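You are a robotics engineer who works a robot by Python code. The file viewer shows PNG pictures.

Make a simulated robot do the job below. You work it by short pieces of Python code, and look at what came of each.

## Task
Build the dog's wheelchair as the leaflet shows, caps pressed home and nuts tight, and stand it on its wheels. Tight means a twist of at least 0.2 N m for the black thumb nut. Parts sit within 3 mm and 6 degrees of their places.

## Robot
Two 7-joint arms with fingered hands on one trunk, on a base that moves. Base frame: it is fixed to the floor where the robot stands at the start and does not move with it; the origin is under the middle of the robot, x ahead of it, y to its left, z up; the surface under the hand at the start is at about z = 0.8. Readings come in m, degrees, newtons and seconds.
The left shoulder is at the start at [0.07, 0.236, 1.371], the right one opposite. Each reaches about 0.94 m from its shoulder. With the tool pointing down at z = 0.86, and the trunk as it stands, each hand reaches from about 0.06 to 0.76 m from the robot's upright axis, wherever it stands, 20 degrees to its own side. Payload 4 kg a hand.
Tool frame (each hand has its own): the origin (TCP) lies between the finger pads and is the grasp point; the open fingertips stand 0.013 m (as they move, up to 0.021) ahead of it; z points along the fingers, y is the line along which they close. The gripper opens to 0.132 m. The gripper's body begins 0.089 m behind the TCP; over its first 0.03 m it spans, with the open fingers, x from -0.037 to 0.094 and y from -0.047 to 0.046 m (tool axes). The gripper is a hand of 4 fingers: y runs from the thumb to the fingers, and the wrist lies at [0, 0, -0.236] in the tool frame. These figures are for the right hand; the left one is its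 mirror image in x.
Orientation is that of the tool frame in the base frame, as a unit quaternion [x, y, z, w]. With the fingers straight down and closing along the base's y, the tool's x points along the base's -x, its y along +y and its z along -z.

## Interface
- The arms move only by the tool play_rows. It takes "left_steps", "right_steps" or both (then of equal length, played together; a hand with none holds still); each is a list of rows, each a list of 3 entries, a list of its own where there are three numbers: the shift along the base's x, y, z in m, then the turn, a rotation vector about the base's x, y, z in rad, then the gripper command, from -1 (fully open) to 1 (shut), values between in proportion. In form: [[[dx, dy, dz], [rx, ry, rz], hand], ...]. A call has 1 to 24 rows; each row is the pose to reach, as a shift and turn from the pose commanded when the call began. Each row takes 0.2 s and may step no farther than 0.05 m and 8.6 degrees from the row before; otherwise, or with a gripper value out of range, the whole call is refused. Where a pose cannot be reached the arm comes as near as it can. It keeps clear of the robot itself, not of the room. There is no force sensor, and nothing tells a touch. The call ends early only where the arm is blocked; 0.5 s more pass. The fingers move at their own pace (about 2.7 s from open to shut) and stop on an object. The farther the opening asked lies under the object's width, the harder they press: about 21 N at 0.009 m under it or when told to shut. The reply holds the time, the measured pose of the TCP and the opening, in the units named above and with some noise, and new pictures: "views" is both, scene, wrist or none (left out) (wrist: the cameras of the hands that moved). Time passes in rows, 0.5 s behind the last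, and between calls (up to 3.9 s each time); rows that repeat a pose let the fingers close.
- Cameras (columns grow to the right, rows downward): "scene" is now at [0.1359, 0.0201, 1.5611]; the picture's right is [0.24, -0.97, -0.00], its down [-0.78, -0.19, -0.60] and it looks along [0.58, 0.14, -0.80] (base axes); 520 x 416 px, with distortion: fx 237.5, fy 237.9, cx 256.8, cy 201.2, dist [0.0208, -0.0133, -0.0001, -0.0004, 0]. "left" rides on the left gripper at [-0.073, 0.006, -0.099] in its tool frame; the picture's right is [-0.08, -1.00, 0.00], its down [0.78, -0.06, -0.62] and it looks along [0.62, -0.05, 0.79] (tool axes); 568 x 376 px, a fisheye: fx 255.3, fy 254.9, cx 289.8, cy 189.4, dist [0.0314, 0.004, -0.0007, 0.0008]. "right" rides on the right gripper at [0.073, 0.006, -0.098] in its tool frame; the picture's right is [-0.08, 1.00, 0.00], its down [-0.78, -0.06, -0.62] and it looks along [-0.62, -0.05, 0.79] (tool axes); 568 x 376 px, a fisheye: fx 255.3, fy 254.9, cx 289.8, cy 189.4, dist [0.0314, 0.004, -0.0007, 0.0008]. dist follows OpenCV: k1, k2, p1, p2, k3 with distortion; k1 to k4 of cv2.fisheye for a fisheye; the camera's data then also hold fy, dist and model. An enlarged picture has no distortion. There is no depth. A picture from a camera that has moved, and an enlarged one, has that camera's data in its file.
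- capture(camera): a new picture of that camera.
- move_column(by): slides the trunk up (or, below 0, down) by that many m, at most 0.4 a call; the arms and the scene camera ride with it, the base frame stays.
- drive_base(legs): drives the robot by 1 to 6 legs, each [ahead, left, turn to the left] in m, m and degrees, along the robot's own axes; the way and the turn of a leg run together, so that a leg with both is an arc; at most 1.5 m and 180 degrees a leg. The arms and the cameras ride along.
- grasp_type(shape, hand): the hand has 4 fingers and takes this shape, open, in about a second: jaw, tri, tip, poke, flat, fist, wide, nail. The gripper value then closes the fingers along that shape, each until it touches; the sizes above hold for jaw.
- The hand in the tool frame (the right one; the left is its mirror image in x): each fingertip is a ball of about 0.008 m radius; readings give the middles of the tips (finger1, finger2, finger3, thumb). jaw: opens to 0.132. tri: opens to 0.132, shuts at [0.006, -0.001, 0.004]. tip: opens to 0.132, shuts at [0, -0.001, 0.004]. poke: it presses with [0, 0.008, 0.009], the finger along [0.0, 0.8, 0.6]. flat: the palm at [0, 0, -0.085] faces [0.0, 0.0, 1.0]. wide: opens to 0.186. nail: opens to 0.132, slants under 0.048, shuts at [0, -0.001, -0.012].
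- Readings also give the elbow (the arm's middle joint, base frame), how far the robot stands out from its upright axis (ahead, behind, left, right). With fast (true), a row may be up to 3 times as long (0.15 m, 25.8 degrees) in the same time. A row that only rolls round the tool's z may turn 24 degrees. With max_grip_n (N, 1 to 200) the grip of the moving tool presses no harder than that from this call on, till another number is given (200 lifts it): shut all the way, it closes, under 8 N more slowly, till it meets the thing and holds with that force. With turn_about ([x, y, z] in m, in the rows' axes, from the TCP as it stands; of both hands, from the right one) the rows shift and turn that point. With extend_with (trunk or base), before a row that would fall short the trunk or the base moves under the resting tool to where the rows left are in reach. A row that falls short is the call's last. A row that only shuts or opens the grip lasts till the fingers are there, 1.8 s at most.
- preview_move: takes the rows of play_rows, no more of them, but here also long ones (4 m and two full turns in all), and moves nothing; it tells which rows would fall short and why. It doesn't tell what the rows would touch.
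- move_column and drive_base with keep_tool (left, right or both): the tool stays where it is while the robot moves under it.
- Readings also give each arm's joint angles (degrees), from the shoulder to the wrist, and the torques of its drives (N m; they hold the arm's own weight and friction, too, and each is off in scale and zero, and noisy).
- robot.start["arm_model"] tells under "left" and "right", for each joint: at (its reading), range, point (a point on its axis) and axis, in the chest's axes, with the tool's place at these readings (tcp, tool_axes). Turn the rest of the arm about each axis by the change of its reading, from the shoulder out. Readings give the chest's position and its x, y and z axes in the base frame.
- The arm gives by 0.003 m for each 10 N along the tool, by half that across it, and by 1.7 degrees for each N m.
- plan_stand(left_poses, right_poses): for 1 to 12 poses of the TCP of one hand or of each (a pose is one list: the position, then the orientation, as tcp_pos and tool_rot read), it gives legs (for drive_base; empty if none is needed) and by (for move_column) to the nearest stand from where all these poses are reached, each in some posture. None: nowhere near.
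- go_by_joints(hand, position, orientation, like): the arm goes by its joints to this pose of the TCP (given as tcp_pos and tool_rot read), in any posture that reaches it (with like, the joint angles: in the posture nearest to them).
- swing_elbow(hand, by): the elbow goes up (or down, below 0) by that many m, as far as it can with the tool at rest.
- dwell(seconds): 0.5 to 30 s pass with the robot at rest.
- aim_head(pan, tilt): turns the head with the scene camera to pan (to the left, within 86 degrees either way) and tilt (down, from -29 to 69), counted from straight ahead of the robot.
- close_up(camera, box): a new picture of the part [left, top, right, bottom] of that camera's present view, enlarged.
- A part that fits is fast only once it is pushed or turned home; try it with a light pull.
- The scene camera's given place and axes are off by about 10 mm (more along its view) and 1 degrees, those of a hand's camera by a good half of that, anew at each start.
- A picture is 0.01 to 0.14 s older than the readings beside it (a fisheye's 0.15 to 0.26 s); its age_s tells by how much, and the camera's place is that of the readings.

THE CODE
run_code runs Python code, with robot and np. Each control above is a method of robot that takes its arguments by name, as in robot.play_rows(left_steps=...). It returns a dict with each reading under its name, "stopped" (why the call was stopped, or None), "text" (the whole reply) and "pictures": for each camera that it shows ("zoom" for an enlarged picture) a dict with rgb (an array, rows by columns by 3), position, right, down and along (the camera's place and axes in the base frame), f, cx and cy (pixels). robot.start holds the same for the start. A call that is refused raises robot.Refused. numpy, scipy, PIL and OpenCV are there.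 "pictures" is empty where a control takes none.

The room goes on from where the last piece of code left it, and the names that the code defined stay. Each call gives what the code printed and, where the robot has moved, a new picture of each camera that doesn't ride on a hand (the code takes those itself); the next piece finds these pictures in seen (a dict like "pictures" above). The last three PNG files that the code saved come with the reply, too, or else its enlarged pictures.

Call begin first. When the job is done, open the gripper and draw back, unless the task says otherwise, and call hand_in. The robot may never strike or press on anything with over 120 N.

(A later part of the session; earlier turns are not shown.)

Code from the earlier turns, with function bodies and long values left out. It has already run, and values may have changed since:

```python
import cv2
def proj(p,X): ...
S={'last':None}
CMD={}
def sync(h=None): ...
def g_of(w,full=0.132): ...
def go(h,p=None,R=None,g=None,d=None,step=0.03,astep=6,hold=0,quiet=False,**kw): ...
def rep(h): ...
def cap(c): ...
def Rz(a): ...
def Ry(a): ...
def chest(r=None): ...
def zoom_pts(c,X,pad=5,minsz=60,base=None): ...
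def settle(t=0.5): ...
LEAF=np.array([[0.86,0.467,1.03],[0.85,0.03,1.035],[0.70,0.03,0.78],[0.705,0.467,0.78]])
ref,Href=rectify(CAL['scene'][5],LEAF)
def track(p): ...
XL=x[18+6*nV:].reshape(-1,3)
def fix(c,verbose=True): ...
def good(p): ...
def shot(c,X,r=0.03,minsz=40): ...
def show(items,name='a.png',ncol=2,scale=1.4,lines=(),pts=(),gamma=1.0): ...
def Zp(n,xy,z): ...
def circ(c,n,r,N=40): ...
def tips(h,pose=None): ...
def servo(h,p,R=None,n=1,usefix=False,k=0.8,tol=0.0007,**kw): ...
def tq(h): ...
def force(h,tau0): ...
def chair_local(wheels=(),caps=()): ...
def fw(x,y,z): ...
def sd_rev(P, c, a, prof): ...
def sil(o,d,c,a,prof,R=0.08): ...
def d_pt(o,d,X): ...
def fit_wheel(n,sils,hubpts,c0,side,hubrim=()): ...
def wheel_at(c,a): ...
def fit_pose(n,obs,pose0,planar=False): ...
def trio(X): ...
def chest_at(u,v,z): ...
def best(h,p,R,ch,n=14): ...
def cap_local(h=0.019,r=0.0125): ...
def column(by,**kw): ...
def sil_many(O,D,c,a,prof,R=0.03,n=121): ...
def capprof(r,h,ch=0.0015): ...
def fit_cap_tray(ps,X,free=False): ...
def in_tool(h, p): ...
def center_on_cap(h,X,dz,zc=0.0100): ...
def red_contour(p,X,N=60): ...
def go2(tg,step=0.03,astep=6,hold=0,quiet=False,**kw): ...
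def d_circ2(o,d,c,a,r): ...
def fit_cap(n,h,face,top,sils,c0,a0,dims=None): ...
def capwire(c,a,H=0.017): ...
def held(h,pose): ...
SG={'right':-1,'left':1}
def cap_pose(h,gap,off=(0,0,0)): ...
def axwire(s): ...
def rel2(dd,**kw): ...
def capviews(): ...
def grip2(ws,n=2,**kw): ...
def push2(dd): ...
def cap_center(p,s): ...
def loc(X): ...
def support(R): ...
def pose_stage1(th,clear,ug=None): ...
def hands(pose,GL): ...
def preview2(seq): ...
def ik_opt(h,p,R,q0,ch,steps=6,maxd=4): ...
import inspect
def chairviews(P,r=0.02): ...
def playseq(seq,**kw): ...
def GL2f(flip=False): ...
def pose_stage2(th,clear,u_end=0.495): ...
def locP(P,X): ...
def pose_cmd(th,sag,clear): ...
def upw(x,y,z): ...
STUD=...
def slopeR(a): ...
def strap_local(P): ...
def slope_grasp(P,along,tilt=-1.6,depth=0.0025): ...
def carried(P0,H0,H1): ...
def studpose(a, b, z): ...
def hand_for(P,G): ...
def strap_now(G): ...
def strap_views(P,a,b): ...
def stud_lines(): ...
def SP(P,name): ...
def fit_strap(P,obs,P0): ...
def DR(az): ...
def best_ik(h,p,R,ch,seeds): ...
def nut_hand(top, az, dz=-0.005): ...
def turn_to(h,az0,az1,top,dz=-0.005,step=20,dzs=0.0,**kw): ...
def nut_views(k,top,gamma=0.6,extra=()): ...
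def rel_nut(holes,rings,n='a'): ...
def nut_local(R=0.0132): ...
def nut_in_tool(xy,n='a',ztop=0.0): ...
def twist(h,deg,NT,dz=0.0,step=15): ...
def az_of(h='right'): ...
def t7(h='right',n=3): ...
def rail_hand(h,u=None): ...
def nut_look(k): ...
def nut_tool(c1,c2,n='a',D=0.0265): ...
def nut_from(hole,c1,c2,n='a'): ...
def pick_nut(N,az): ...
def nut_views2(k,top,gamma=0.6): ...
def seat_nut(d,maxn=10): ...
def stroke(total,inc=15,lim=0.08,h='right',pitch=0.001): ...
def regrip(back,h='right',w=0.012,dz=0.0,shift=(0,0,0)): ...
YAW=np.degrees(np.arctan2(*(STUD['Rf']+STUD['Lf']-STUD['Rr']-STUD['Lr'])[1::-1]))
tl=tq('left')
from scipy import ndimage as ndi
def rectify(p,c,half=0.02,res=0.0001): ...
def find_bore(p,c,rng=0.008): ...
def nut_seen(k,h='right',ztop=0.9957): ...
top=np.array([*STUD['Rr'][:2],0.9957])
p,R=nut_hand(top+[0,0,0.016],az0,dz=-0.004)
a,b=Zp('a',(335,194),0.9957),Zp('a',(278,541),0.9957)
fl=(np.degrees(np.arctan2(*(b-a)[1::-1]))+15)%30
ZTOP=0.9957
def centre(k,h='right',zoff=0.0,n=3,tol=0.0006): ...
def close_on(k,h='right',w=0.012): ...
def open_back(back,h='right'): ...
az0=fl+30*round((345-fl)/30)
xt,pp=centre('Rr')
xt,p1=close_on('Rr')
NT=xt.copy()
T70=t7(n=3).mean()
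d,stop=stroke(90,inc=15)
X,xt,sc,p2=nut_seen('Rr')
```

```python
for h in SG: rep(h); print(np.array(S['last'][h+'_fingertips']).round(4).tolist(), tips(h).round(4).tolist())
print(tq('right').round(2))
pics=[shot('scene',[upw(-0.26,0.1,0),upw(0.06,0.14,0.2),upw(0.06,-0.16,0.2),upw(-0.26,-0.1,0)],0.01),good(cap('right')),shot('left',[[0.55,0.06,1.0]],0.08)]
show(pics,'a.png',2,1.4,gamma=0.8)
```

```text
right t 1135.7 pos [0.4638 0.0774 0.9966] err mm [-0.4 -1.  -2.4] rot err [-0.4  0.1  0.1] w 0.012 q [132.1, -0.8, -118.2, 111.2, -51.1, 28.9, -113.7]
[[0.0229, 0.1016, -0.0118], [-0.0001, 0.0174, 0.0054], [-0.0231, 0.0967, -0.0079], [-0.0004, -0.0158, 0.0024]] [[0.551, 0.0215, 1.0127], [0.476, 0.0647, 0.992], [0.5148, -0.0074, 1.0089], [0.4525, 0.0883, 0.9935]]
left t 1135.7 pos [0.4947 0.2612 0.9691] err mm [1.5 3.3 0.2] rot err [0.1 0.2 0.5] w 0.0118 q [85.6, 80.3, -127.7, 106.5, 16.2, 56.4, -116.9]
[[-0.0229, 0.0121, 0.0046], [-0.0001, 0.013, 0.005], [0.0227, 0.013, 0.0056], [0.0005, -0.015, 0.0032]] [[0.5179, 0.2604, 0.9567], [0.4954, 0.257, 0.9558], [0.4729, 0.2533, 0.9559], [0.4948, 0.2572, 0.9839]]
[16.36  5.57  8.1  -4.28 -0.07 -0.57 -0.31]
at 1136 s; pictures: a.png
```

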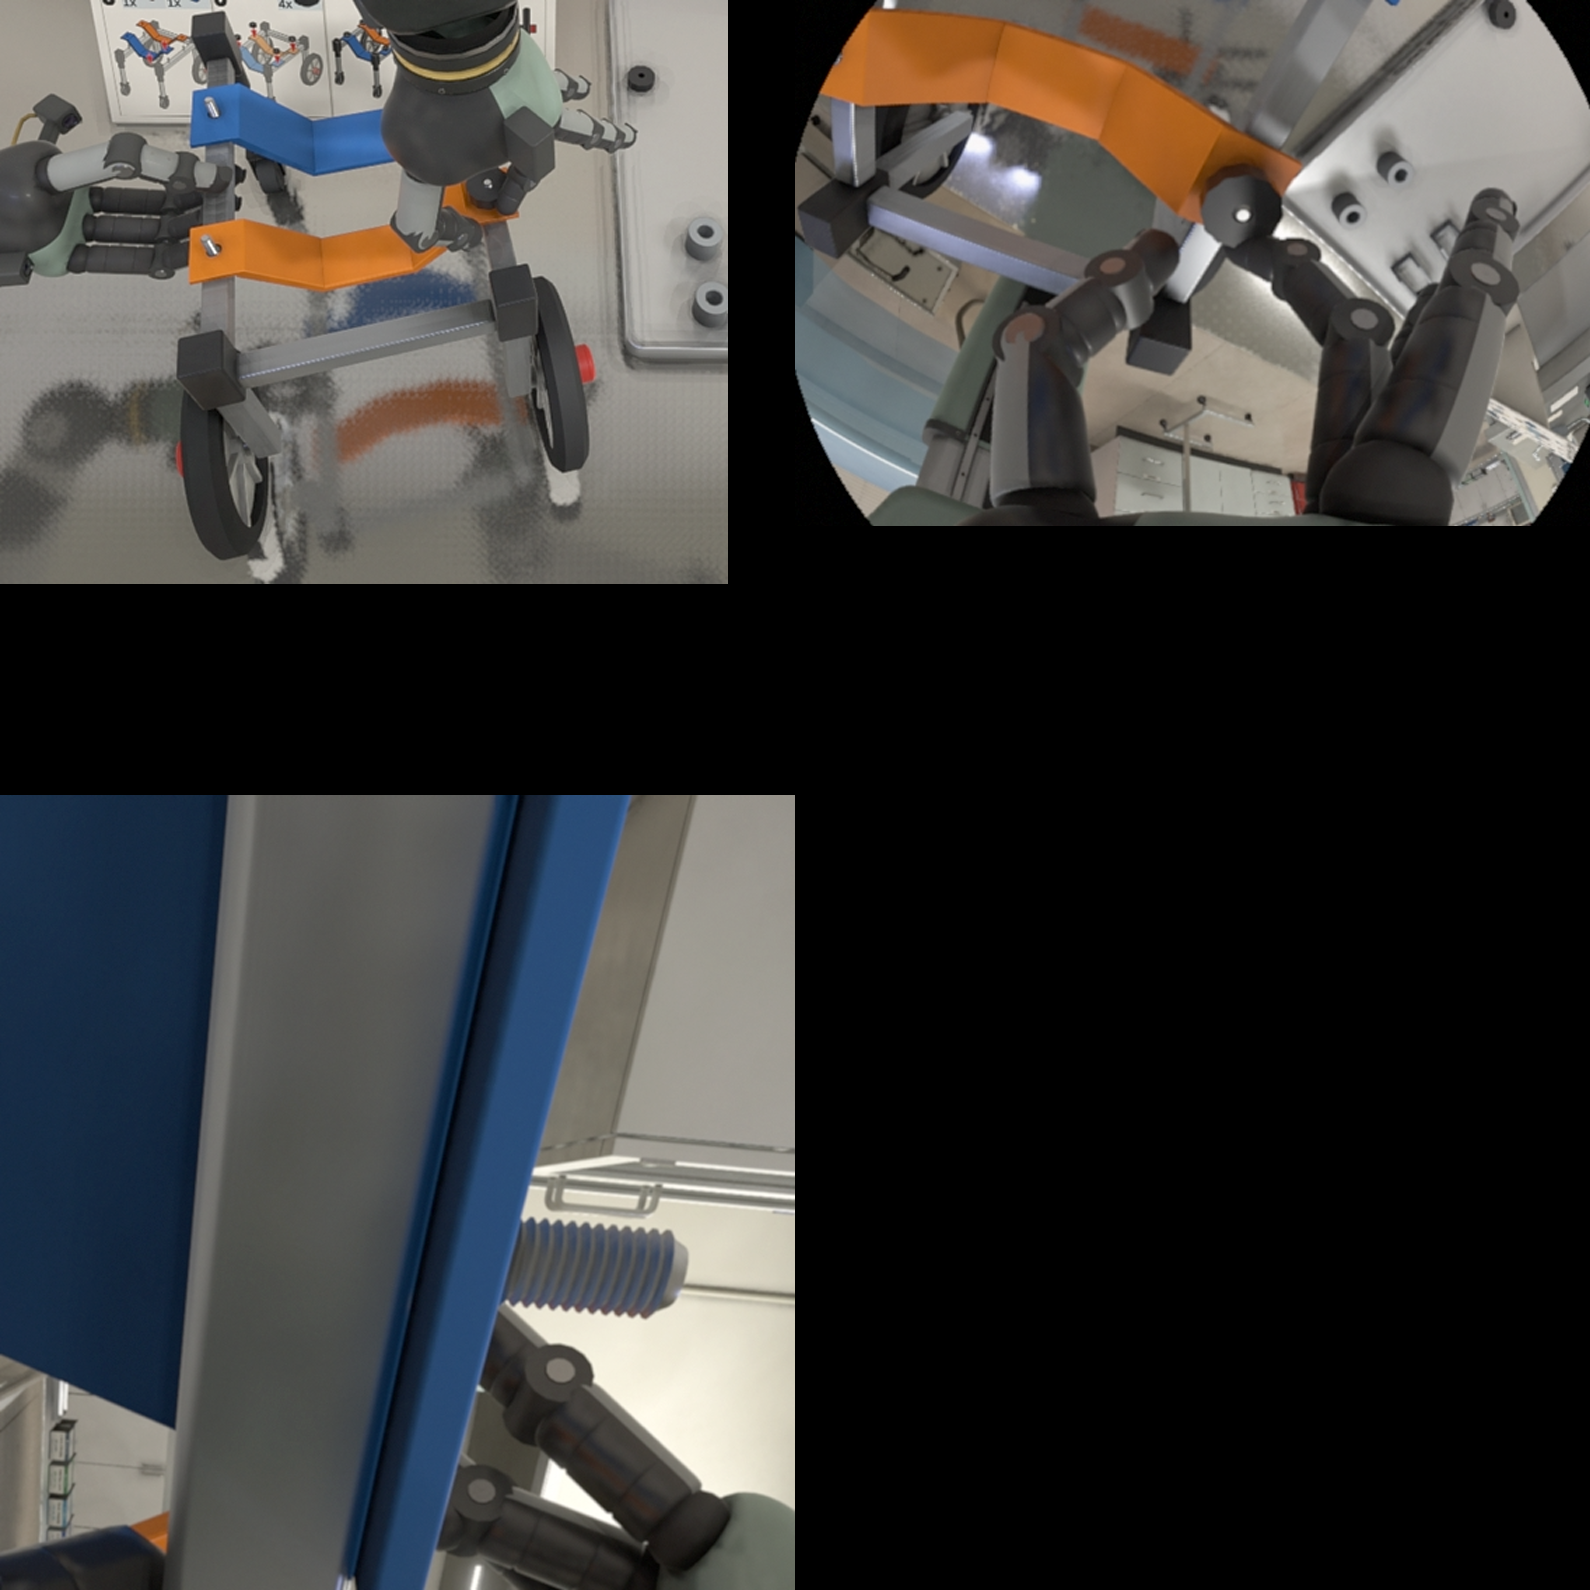

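```python
go('right',d=[-0.002,-0.002,0.002],step=0.003,quiet=True)
go('right',d=[0,0,0.02],step=0.005,quiet=True)
go('right',d=[0,0,0.04],step=0.02,quiet=True)
grip2({'left':0.018},n=2); grip2({'left':0.04},n=2); settle()
twist('right',az_of()-270,NT,step=20); grip2({'right':0.037},n=2)
go('right',d=[0.03,-0.12,0],step=0.03); settle()
fix('scene')
pics=[shot('scene',[[0.484,0.077,0.99]],0.025),shot('scene',[[0.59,0.105,0.99]],0.025),shot('scene',[[0.442,0.243,0.99]],0.025),shot('scene',[[0.548,0.27,0.99]],0.025),shot('right',[[0.66,0.12,0.83]],0.07),good(cap('right'))]
show(pics,'a.png',3,1.1,gamma=0.8)
```

```text
right t 1145.6 pos [ 0.492  -0.0433  1.0561] err mm [-0.7  1.1 -4.9] rot err [-0.1  0.1  0. ] w 0.0378 q [136.4, 18.6, -119.4, 115.7, -62.4, 34.2, -87.1]
no fix scene
at 1146 s; pictures: scene, a.png
```

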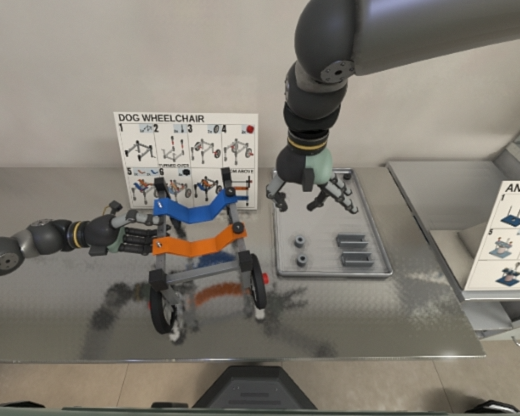

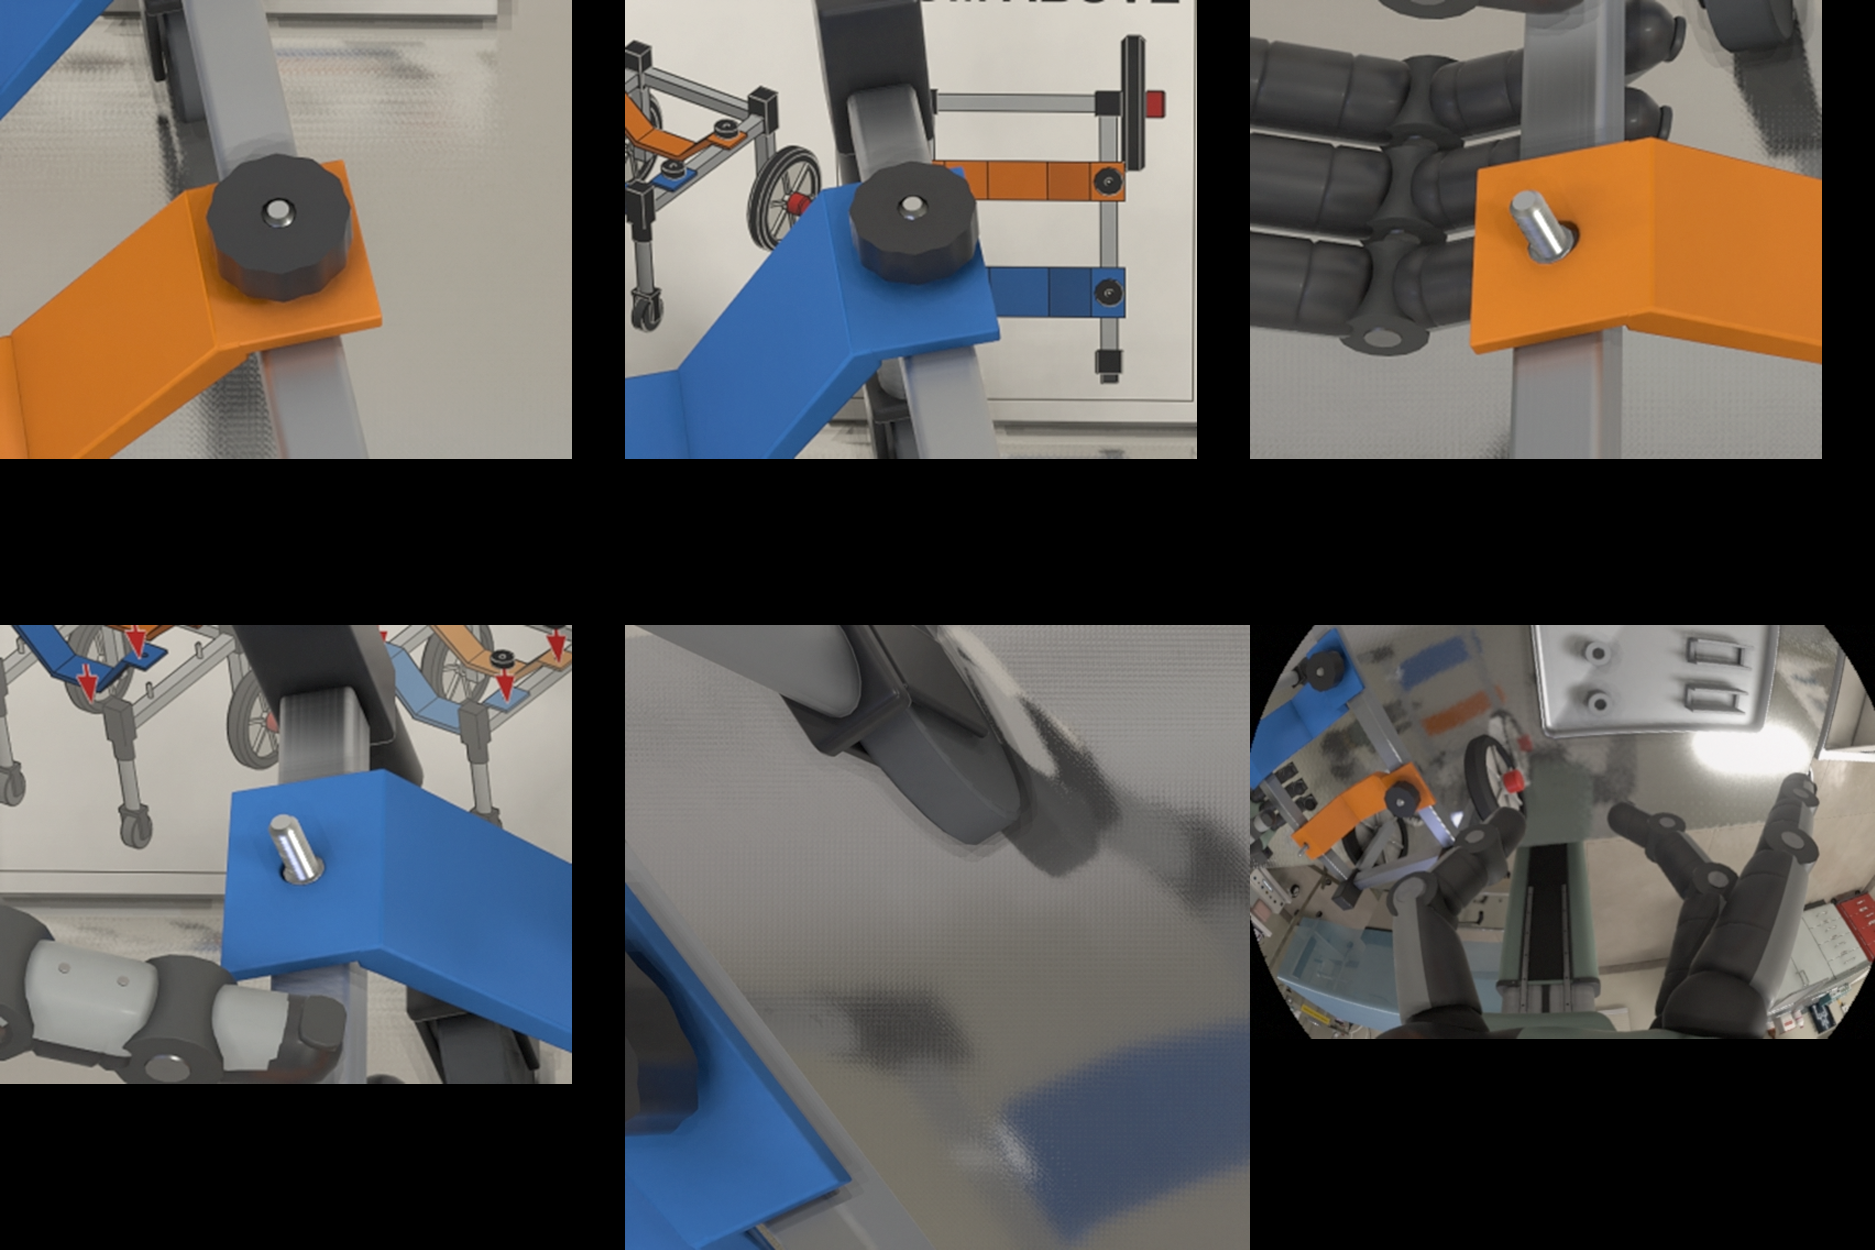

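```python
for k,xy in (('Rr',(278,209)),('Rf',(913,204)),('Lr',(1524,201)),('Lf',(282,824))): STUD[k]=Zp('a',xy,0.9964); print(k,STUD[k])
def chair_from_studs():
    d=(STUD['Rf']+STUD['Lf']-STUD['Rr']-STUD['Lr'])/2; l=(STUD['Lr']+STUD['Lf']-STUD['Rr']-STUD['Rf'])/2
    yaw=np.degrees(np.arctan2(d[1]*0.11-l[0]*0.17,d[0]*0.11+l[1]*0.17)); R=Rz(yaw)*Ry(180); c=sum(STUD.values())/4
    o=c-R.apply([-0.1297,0,0]); o[2]=1.0065; return (o,R),yaw
UP,YAW=chair_from_studs(); print(UP[0],YAW,'right caster',upw(-0.254,-0.085,0.1855))
q=fix('scene'); q=fix('scene')
p=good(cap('scene')); z=zoom_pts('scene',LEAF); show([good(z)],'a.png',1,1.8,pts=[x for x in XL[::6]])
```

```text
Rr [0.4836 0.0782 0.9964]
Rf [0.5909 0.104  0.9964]
Lr [0.4432 0.2435 0.9964]
Lf [0.5501 0.2694 0.9964]
[0.391  0.143  1.0065] 13.742309482366624 right caster [0.6579 0.1207 0.821 ]
no fix scene
no fix scene
at 1146 s; pictures: a.png
```

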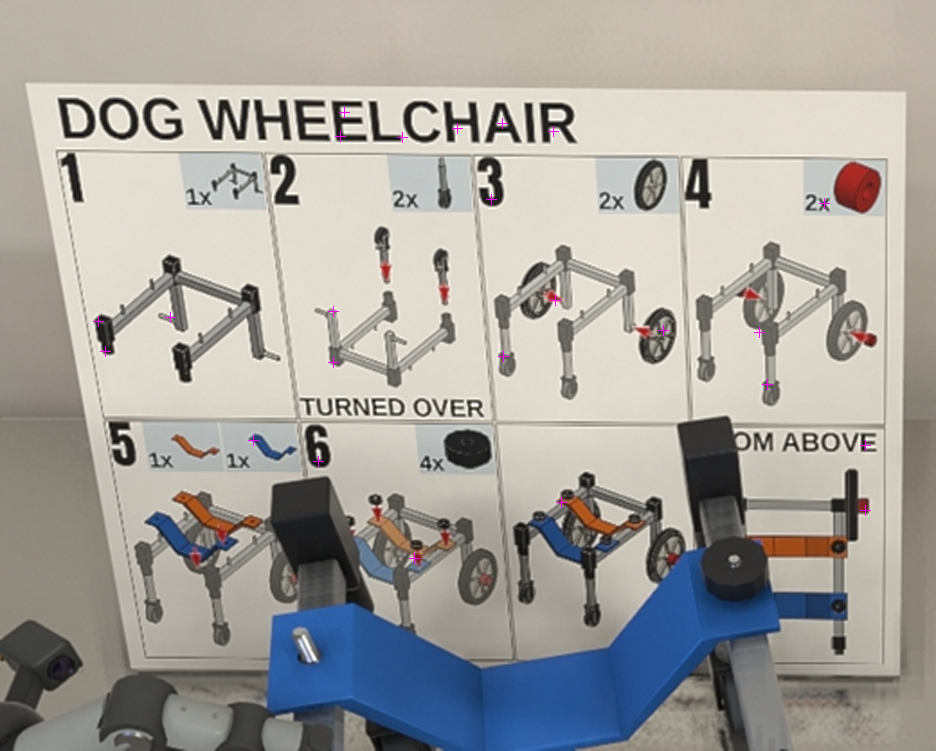

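```python
import traceback
try: track(z)
except Exception: traceback.print_exc()
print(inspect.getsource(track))
```

```text
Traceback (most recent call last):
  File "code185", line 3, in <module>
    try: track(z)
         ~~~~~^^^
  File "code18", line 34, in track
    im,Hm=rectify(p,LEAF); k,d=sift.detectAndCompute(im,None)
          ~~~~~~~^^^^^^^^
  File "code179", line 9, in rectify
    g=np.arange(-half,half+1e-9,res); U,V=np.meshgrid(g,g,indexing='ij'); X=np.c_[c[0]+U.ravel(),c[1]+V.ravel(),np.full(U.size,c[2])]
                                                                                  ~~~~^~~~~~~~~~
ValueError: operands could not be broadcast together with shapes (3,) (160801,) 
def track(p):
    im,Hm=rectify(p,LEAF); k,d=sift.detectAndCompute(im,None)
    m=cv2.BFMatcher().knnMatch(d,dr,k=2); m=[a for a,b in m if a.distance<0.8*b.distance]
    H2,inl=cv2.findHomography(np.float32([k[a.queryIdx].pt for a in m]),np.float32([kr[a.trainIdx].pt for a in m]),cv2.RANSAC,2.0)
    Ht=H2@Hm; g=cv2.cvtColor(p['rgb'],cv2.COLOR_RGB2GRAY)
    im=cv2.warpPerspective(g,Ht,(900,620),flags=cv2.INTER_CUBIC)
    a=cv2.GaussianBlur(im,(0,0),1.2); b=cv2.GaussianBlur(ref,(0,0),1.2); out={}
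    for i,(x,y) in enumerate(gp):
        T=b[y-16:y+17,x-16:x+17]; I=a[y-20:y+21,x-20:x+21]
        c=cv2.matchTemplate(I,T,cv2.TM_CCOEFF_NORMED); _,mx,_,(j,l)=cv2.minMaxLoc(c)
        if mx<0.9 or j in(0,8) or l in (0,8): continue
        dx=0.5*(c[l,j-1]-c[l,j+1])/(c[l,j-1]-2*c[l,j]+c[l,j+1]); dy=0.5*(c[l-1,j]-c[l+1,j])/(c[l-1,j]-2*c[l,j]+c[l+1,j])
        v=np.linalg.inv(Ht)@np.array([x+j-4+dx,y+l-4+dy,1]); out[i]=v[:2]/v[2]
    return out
at 1146 s; pictures: none, as the robot has not moved
```

```python
rect_top=rectify
def find_bore(p,c,rng=0.008):
    im,g=rect_top(p,c); I=np.log(im.astype(np.float32).max(2)+8); k=np.arange(-70,71)*0.0001; rr=np.hypot(*np.meshgrid(k,k))
    ring=lambda a,b:((rr>=a)&(rr<=b)).astype(np.float32)/((rr>=a)&(rr<=b)).sum()
    B=cv2.GaussianBlur(I,(0,0),1); G=np.minimum(np.hypot(cv2.Sobel(B,cv2.CV_32F,1,0),cv2.Sobel(B,cv2.CV_32F,0,1)),0.6)
    sc=cv2.filter2D(G,-1,ring(0.0030,0.0036))-2*cv2.filter2D(G,-1,ring(0.0040,0.0068))
    m=np.abs(g)<=rng; s=sc[np.ix_(m,m)]; i,j=np.unravel_index(np.argmax(s),s.shape)
    return np.array([c[0]+g[m][i],c[1]+g[m][j],c[2]]),float(s[i,j]),im
print(np.array(LEAF), ref.shape)
Lc=np.array(LEAF); top_=Lc[:,2]>Lc[:,2].mean(); left_=Lc[:,1]>Lc[:,1].mean()
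DSTL=np.float32([[20 if l else 880,20 if t else 600] for l,t in zip(left_,top_)])
def rectify(p,Q):
    Hm=cv2.getPerspectiveTransform(np.float32(proj(p,np.array(Q))),DSTL)
    return cv2.warpPerspective(cv2.cvtColor(p['rgb'],cv2.COLOR_RGB2GRAY),Hm,(900,620),flags=cv2.INTER_CUBIC),Hm
q=fix('scene')
```

```text
[[0.86  0.467 1.03 ]
 [0.85  0.03  1.035]
 [0.7   0.03  0.78 ]
 [0.705 0.467 0.78 ]] (620, 900)
fix scene 131 [-0.41 -0.02 -0.07] [0.01 0.01 0.01] rms 0.056
at 1146 s; pictures: 2253_zoom.png
```

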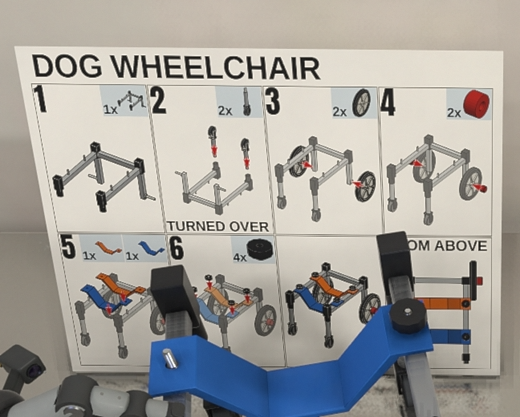

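```python
sync()
p,R=rail_hand('left')
servo('left',p,R,n=1,step=0.005,astep=2)
tl=tq('left'); grip2({'left':0.019},n=2); grip2({'left':0.0},n=3); settle(); rep('left'); print(force('left',tl).round(1),tips('left').round(4))
top=np.array([*STUD['Rr'][:2],0.9957]); p,R=nut_hand(top+[0,0,0.05],290,dz=-0.004); go('right',p,R,quiet=True)
p,R=nut_hand(top+[0,0,0.02],290,dz=-0.004); go('right',p,R,step=0.01); settle()
X,xt,sc,pp=nut_seen('Rr'); print(X,xt,sc)
def flats(p,X):
    im,g=rect_top(p,X); I=cv2.GaussianBlur(np.log(im.astype(np.float32).max(2)+8),(0,0),1); im=cv2.GaussianBlur(im.astype(np.float32)/60,(0,0),1)
    G=np.sqrt((cv2.Sobel(im,cv2.CV_32F,1,0)**2+cv2.Sobel(im,cv2.CV_32F,0,1)**2).sum(2))+np.hypot(cv2.Sobel(I,cv2.CV_32F,1,0),cv2.Sobel(I,cv2.CV_32F,0,1)); G=np.minimum(G,0.8)
    best=(-1,0,0); t=np.radians(np.arange(0,360,1.0))
    for Rc in np.arange(0.0131,0.0141,0.0001):
        for ph in np.arange(0,30,1.0):
            dl=np.abs((np.degrees(t)-ph+15)%30-15)/15; r=Rc*(0.955+0.045*dl)   # flats at ph, corners at ph+15
            s=ndi.map_coordinates(G,[(r*np.cos(t)+0.02)/0.0001,(r*np.sin(t)+0.02)/0.0001],order=1).mean()
            if s>best[0]: best=(s,ph,Rc)
    return best
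s,fl,Rc=flats(pp,X); print(s,fl,Rc,'rel chair',(fl-YAW)%30)
show([pp],'a.png',1,1.2,lines=[np.array([X+Rc*np.array([np.cos(t),np.sin(t),0]) for t in np.radians(fl+15+30*np.arange(13))])],gamma=0.6)
```

```text
left servo [0.4927 0.2602 0.9689] err [ 1.6 -0.2 -0.2] [-0.21  0.26  0.18] q [  81.9   84.  -124.7  110.7   17.    50.6 -117.3]
left t 1152.2 pos [0.4931 0.2596 0.9676] err mm [ 0.4 -0.5 -1.3] rot err [-0.3  0.2  0.1] w 0.0116 q [81.9, 84.1, -124.7, 110.8, 16.9, 50.6, -117.5]
[ 0.3  0.6 -0.4] [[0.5165 0.2614 0.9545]
 [0.4947 0.2559 0.9542]
 [0.4722 0.2497 0.9541]
 [0.4938 0.256  0.9821]]
right t 1154.6 pos [0.4835 0.0777 1.0162] err mm [-0.  -0.6  0.5] rot err [ 0.3  0.3 -0.2] w 0.0378 q [130.1, 0.7, -115.6, 105.9, -57.2, 31.9, -95.2]
[0.484  0.0785 0.9957] [ 0.0005 -0.0009  0.0209] 0.5198955535888672
0.79846257 20.0 0.013699999999999997 rel chair 6.257690517633376
at 1155 s; pictures: scene, a.png
```

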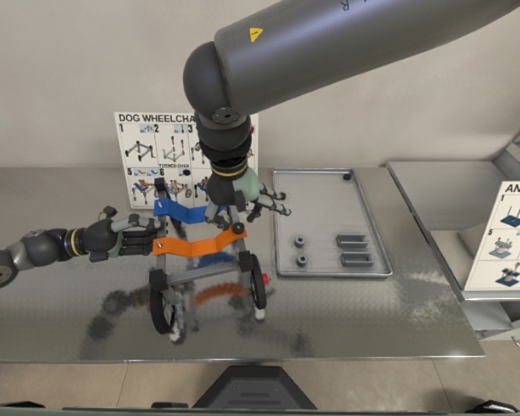

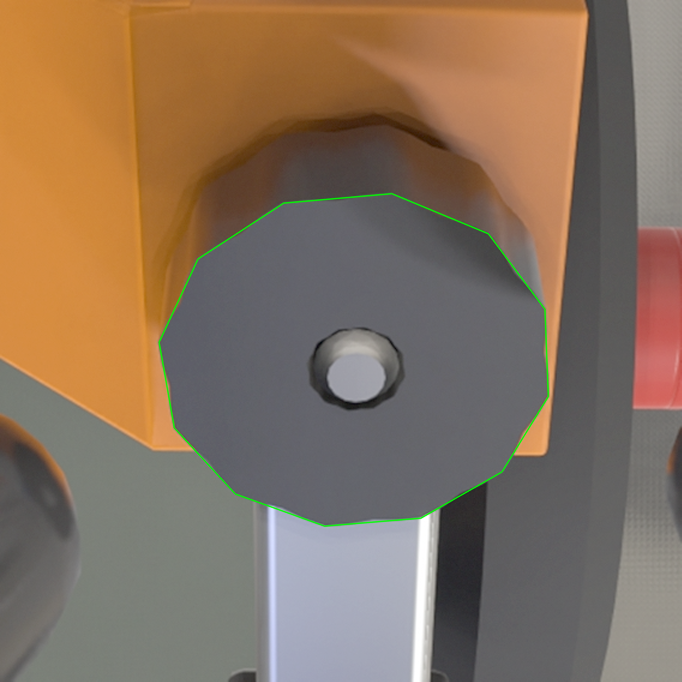

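```python
xt,pp=centre('Rr',zoff=0.006,n=1); xt,pp=centre('Rr'); print(xt)
T70=t7(n=4).mean(); print(T70)
xt,p1=close_on('Rr'); NT=xt.copy(); print(t7(n=2)-T70)
tot=0
for i in range(10):
    twist('right',1.5,NT); tot+=1.5; v=(t7(n=2)-T70); print(tot,v.round(2),S['last']['right_gripper_width'])
    if v.mean()>0.27 or S['last']['right_gripper_width']<0.017: break
X,xt,sc,p2=nut_seen('Rr'); print(X,xt,sc,flats(p2,X))
show([pp,p1,p2],'a.png',3,0.9,gamma=0.6)
```

```text
[ 0.0006  0.0004 -0.0008]
-0.2675
 closed: nut in tool mm [ 0.5  0.2 -0.7] sc 0.51 w 0.02
[-0.0025 -0.0525]
1.5 [-0.   -0.03] 0.0202
3.0 [ 0.01 -0.01] 0.02
4.5 [-0.    0.03] 0.02
6.0 [-0.    0.03] 0.02
7.5 [-0.   -0.01] 0.02
9.0 [0.03 0.03] 0.0199
10.5 [0.04 0.01] 0.0199
12.0 [-0.01  0.02] 0.0199
13.5 [0.04 0.05] 0.0199
15.0 [0.06 0.03] 0.0199
[0.4839 0.079  0.9957] [-0.0008  0.0001  0.0011] 0.4826163351535797 (np.float32(0.67116743), np.float64(8.0), np.float64(0.013999999999999995))
at 1181 s; pictures: scene, a.png
```

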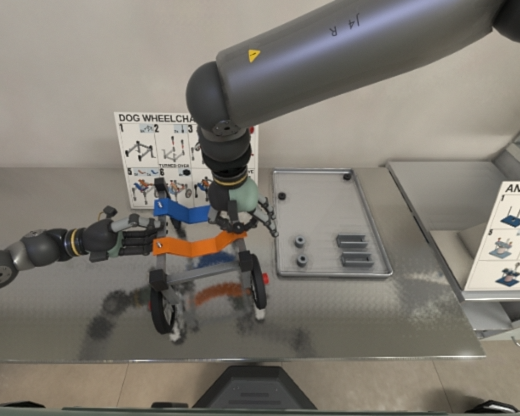

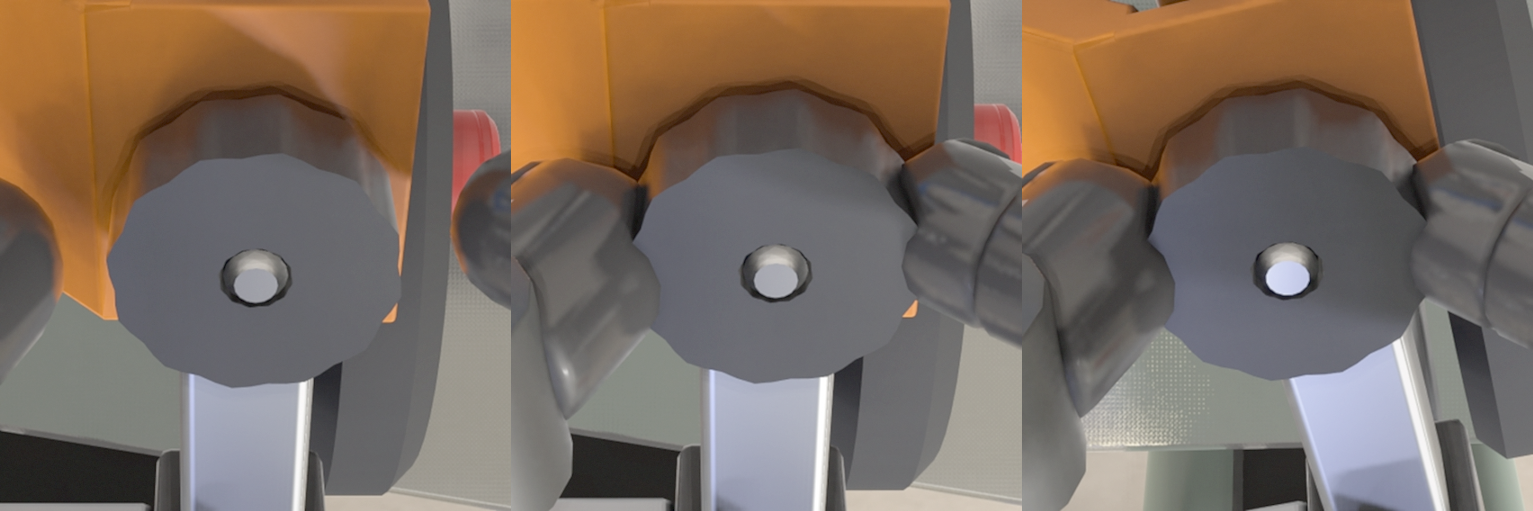

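```python
def fine_stroke(k,total,h='right',inc=5.0,sgn=1):
    done=0; log=[]; st='free'
    while done<total-1e-6:
        d=min(inc,total-done); r=twist(h,d,NT,dz=-0.001*d/360); done+=d; v=sgn*(tq(h)[6]-T70); w=S['last'][h+'_gripper_width']
        if abs(v)>0.07: v=sgn*(t7(h,n=2).mean()-T70)
        log.append(round(float(v),2))
        if r.get('bad') or not 0.017<w<0.0235: st='grip'; break
        if abs(v)>0.09: st='torque'; break
    X,xt,sc,p=nut_seen(k,h,ZTOP)
    if sc<0.12 or np.hypot(xt[0],xt[1])>0.003: st+=' off'
    print(' az',round(az_of(h)),'turned',done,st,'t',log[-4:],'max',max(log),'nut mm',(xt*1000).round(1),'w',w); return done,st,p
def run_down(k,az_hi,az_lo,nmax,h='right',inc=5.0,sgn=1):
    global NT
    tot=0; st='free'; p=None
    for i in range(nmax):
        open_back(az_hi-az_lo,h); xt,p=centre(k,h)
        if xt is None: return tot,'lost',p
        xt,p=close_on(k,h); NT=xt.copy(); NT[2]=0
        v=t7(h,n=2).mean()-T70
        if np.hypot(xt[0],xt[1])>0.002 or abs(v)>0.08: print('bad close',v); return tot,'close',p
        d,st,p=fine_stroke(k,az_hi-az_lo,h,inc,sgn); tot+=d
        if st!='free': break
    return tot,st,p
T70=-0.26
d,st,p=fine_stroke('Rr',43)
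if st=='free': tot,st,p=run_down('Rr',322,232,3); print(tot,st)
show([p],'a.png',1,0.9,gamma=0.6)
```

```text
az 232 turned 43.0 free t [0.06, 0.04, 0.04, -0.02] max 0.09 nut mm [-0.3  0.2  1.3] w 0.0196
 closed: nut in tool mm [-0.3  0.2  0.9] sc 0.52 w 0.0196
 az 252 turned 70.0 torque t [0.04, 0.06, 0.09, 0.1] max 0.1 nut mm [0.4 0.5 0.2] w 0.02
70.0 torque
at 1212 s; pictures: scene, a.png
```

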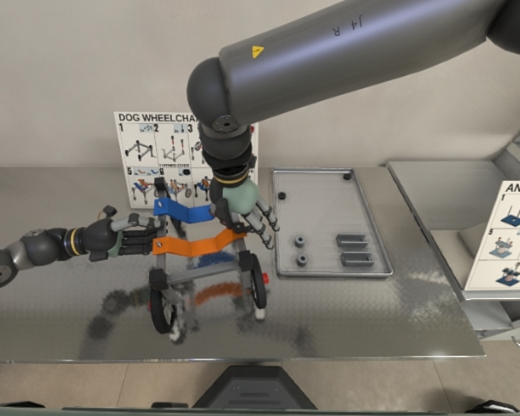

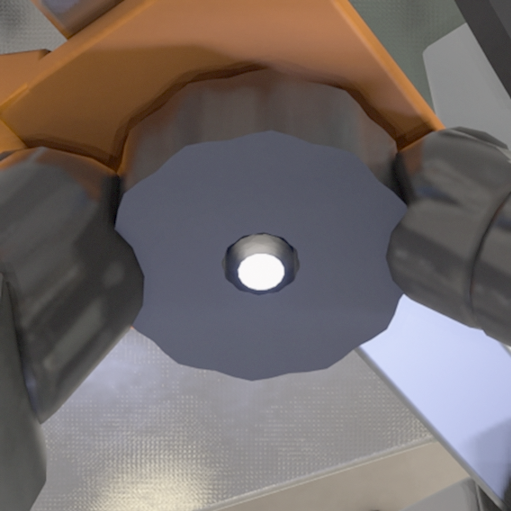

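```python
def regrip_flats(k,az_want,h='right'):
    global NT,T70
    grip2({h:0.037},n=2); go(h,d=[0,0,0.003],quiet=True); settle()
    X,xt,sc,pp=nut_seen(k,h,ZTOP); s,fl,Rc=flats(pp,X); az=fl+30*round((az_want-fl)/30)
    twist(h,(az_of(h)-az+180)%360-180,NT,step=20); xt,p=centre(k,h)
    T70=t7(h,n=5).mean(); xt,p=close_on(k,h); NT=xt.copy(); NT[2]=0; print('az',az,'T70',round(T70,3),'closed',(t7(h,n=2)-T70).round(2)); return p
def tighten(k,maxdeg,h='right',inc=2.0,goal=0.29):
    tot=0; log=[]
    while tot<maxdeg:
        twist(h,inc,NT); tot+=inc; v=np.r_[tq(h)[6],t7(h,n=1)].mean()-T70; w=S['last'][h+'_gripper_width']
        if v>goal-0.05: v=t7(h,n=4).mean()-T70
        log.append(round(float(v),2))
        if v>goal or not 0.017<w<0.0235: break
    X,xt,sc,p=nut_seen(k,h,ZTOP); print('az',round(az_of(h)),'turned',tot,log,'nut mm',(xt*1000).round(1),'sc',round(sc,2),'w',w); return v,p
p1=regrip_flats('Rr',300)
v,p2=tighten('Rr',46)
show([p1,p2],'a.png',2,0.9,gamma=0.6)
```

```text
closed: nut in tool mm [ 0.6 -0.2 -1.3] sc 0.51 w 0.023
az 289.0 T70 -0.27 closed [0.   0.05]
az 243 turned 46.0 [0.01, 0.03, 0.07, 0.04, 0.04, 0.06, 0.05, 0.06, 0.05, 0.08, 0.07, 0.05, 0.05, 0.02, 0.05, 0.08, 0.1, 0.07, 0.06, 0.1, 0.07, 0.06, 0.07] nut mm [0.  0.1 0.3] sc 0.48 w 0.0226
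at 1247 s; pictures: scene, a.png
```

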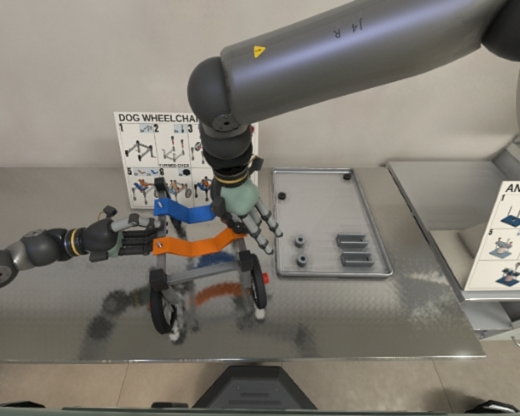

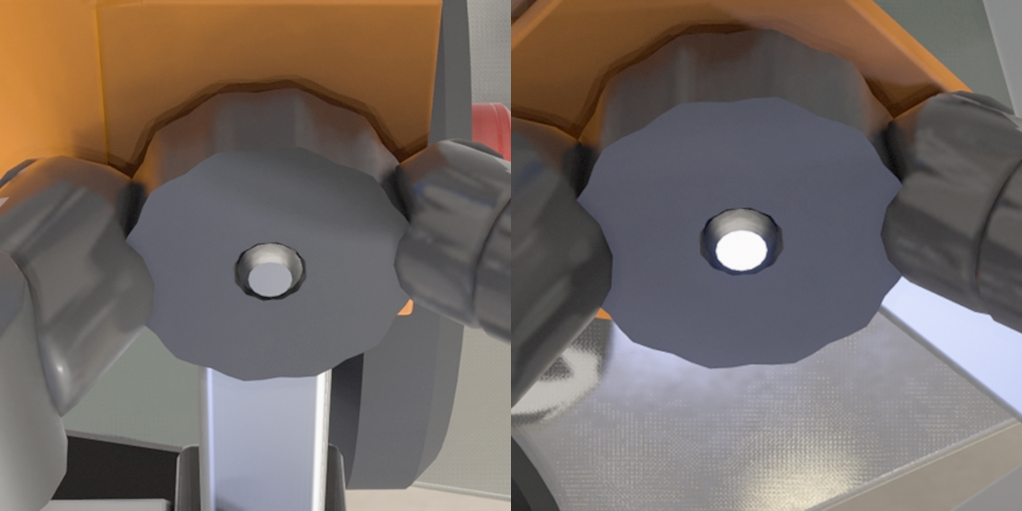

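```python
def tighten(k,maxdeg,h='right',inc=3.0,goal=0.29):
    tot=0; log=[]; v=0
    while tot<maxdeg-0.5:
        d=inc if v<0.15 else 1.5
        twist(h,d,NT,dz=-0.001*d/360); tot+=d; v=tq(h)[6]-T70; w=S['last'][h+'_gripper_width']
        if v>0.12: v=t7(h,n=2).mean()-T70
        if v>goal-0.03: v=t7(h,n=4).mean()-T70
        log.append(round(float(v),2))
        if v>goal or not 0.017<w<0.0245: break
    X,xt,sc,p=nut_seen(k,h,ZTOP); print('az',round(az_of(h)),'turned',tot,log,'nut mm',(xt*1000).round(1),'sc',round(sc,2),'w',w)
    ok=sc>0.12 and np.hypot(xt[0],xt[1])<0.003 and 0.017<w<0.0245
    return v,ok,p
for i in range(2):
    p1=regrip_flats('Rr',312)
    v,ok,p2=tighten('Rr',az_of()-232)
    if v>0.29 or not ok: break
show([p1,p2],'a.png',2,0.9,gamma=0.6)
```

```text
closed: nut in tool mm [ 0.5 -0.1 -0.2] sc 0.52 w 0.0201
az 302.0 T70 -0.252 closed [-0.06 -0.05]
az 232 turned 70.5 [0.0, -0.06, 0.02, 0.02, -0.01, 0.08, 0.0, 0.07, 0.02, 0.07, -0.01, 0.06, -0.02, 0.06, 0.01, 0.2, 0.12, 0.1, 0.07, 0.1, 0.14, 0.08, 0.11, 0.03] nut mm [ 1.1  0.3 -0.5] sc 0.5 w 0.0195
 closed: nut in tool mm [-2.   0.3 -0.1] sc 0.52 w 0.0223
az 299.0 T70 -0.262 closed [0.05 0.06]
az 230 turned 69.0 [0.06, 0.08, -0.02, 0.0, 0.05, 0.04, 0.06, 0.09, 0.06, 0.08, 0.11, 0.09, 0.13, 0.11, 0.09, 0.1, 0.14, 0.1, 0.13, 0.15, 0.17, 0.16, 0.12, 0.11] nut mm [-2.1 -0.3  0.7] sc 0.51 w 0.0213
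at 1314 s; pictures: scene, a.png
```

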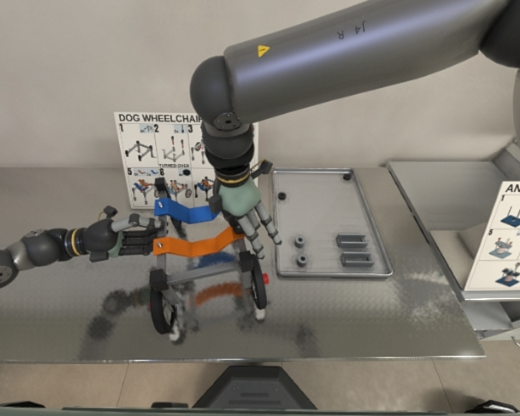

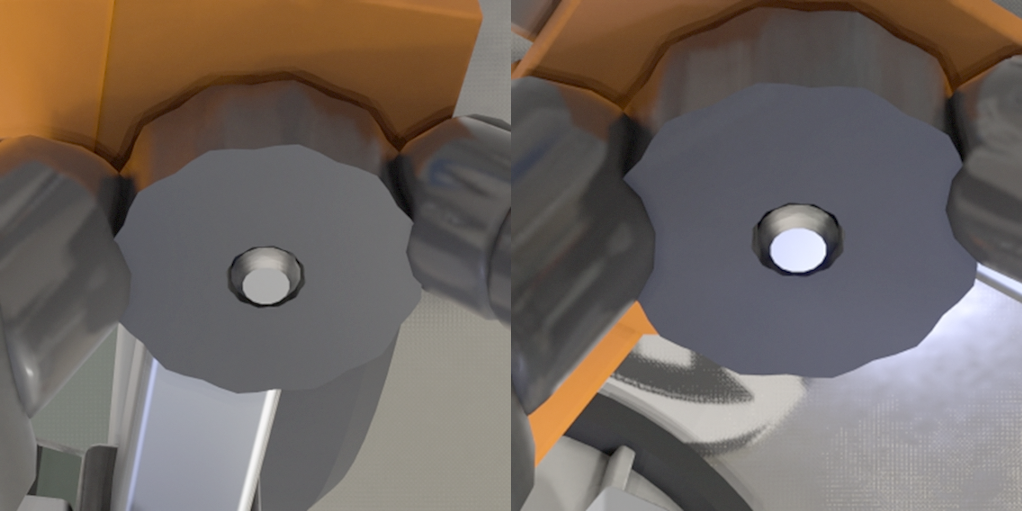

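```python
ZTOP=0.9953
def regrip_flats(k,az_want,h='right',zoff=0.0018):
    global NT,T70
    grip2({h:0.037},n=2); go(h,d=[0,0,0.003],quiet=True); settle()
    X,xt,sc,pp=nut_seen(k,h,ZTOP); s,fl,Rc=flats(pp,X); az=fl+30*round((az_want-fl)/30)
    dl=az-az_of(h); dl=dl%360 if dl%360<345 else dl%360-360      # wind back counter-clockwise
    twist(h,-dl,NT,step=20); xt,p=centre(k,h,zoff=zoff)
    T70=t7(h,n=5).mean(); xt,p=close_on(k,h); NT=xt.copy(); print('az',az,'flats',fl,'Rc',round(Rc,4),'T70',round(T70,3),'closed',(t7(h,n=2)-T70).round(2)); return p
p1=regrip_flats('Rr',312)
v,ok,p2=tighten('Rr',az_of()-238)
fix('scene',False)
show([p1,p2,shot('scene',[[0.41,0.05,0.99]],0.05)],'a.png',3,0.9,gamma=0.6)
```

```text
closed: nut in tool mm [0.2 0.6 0.7] sc 0.52 w 0.0215
az 312.0 flats 12.0 Rc 0.0139 T70 -0.284 closed [0.1  0.06]
az 239 turned 73.5 [0.14, 0.14, 0.15, 0.08, 0.18, 0.17, 0.1, 0.15, 0.17, 0.18, 0.16, 0.17, 0.18, 0.14, 0.22, 0.18, 0.18, 0.19, 0.19, 0.19, 0.18, 0.17, 0.17, 0.19, 0.18, 0.2, 0.22, 0.2, 0.18, 0.18, 0.18, 0.19, 0.24, 0.19, 0.19, 0.21, 0.21, 0.2, 0.22, 0.21, 0.22, 0.23] nut mm [-0.3  0.3  1.4] sc 0.5 w 0.0215
at 1386 s; pictures: scene, a.png
```

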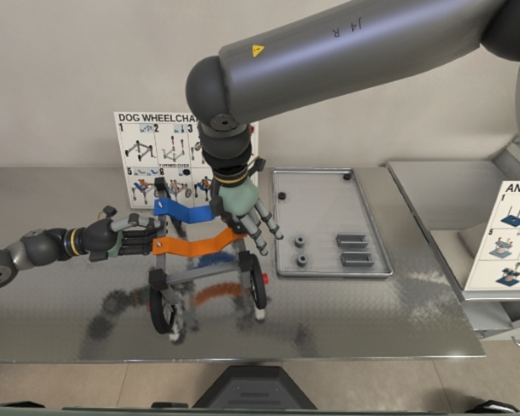

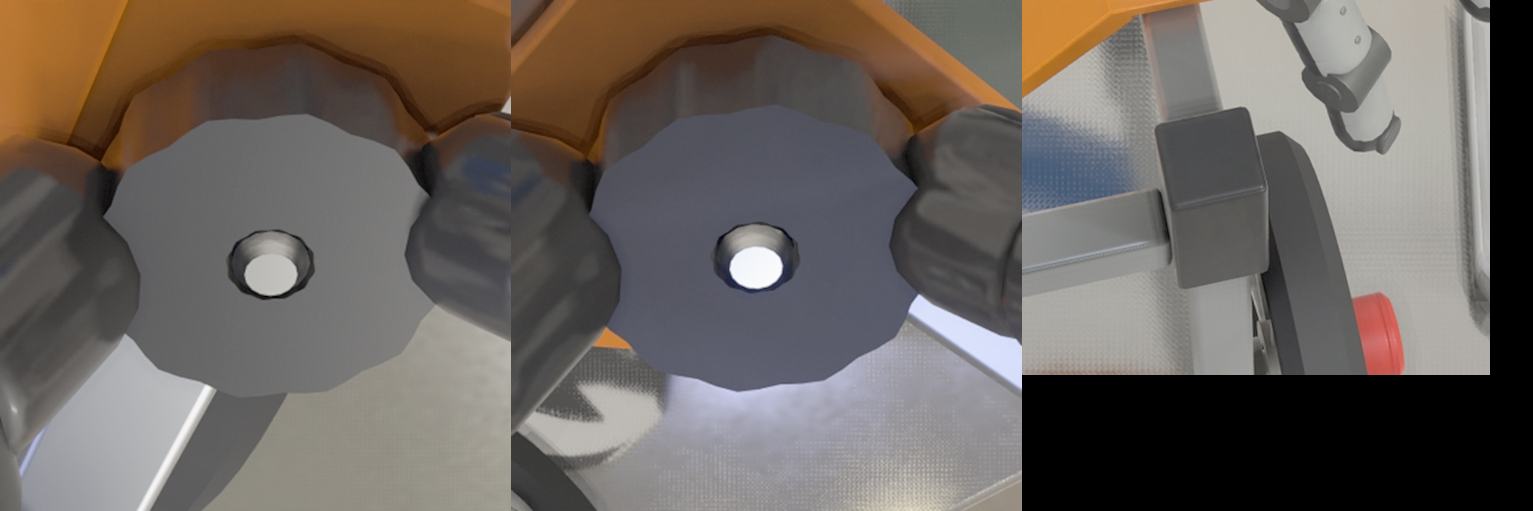

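```python
grip2({'right':0.037},n=2); go('right',d=[0,0,0.03],step=0.01,quiet=True); go('right',d=[0.02,-0.04,0.04],quiet=True)
grip2({'left':0.018},n=2); grip2({'left':0.04},n=2)
zl=CMD['left'][1].apply([0,0,1]); HL=CMD['left']
go('left',d=-0.05*zl,step=0.015,quiet=True); go('left',d=np.array([0,0,0.045])-0.0*zl,g=g_of(0.09),step=0.02); settle()
fix('left',False)
pics=[shot('left',[STUD[k]-[0,0,0.012]],0.022,minsz=30) for k in ('Rr','Rf','Lr','Lf')]
show(pics,'a.png',2,1.5,gamma=0.7)
```

```text
left t 1394.8 pos [0.4806 0.3095 1.0148] err mm [-0.3  0.8 -1.8] rot err [-0.1  0.2  0.3] w 0.0838 q [84.4, 93.9, -117.7, 112.0, 6.5, 57.8, -117.0]
at 1395 s; pictures: scene, a.png
```

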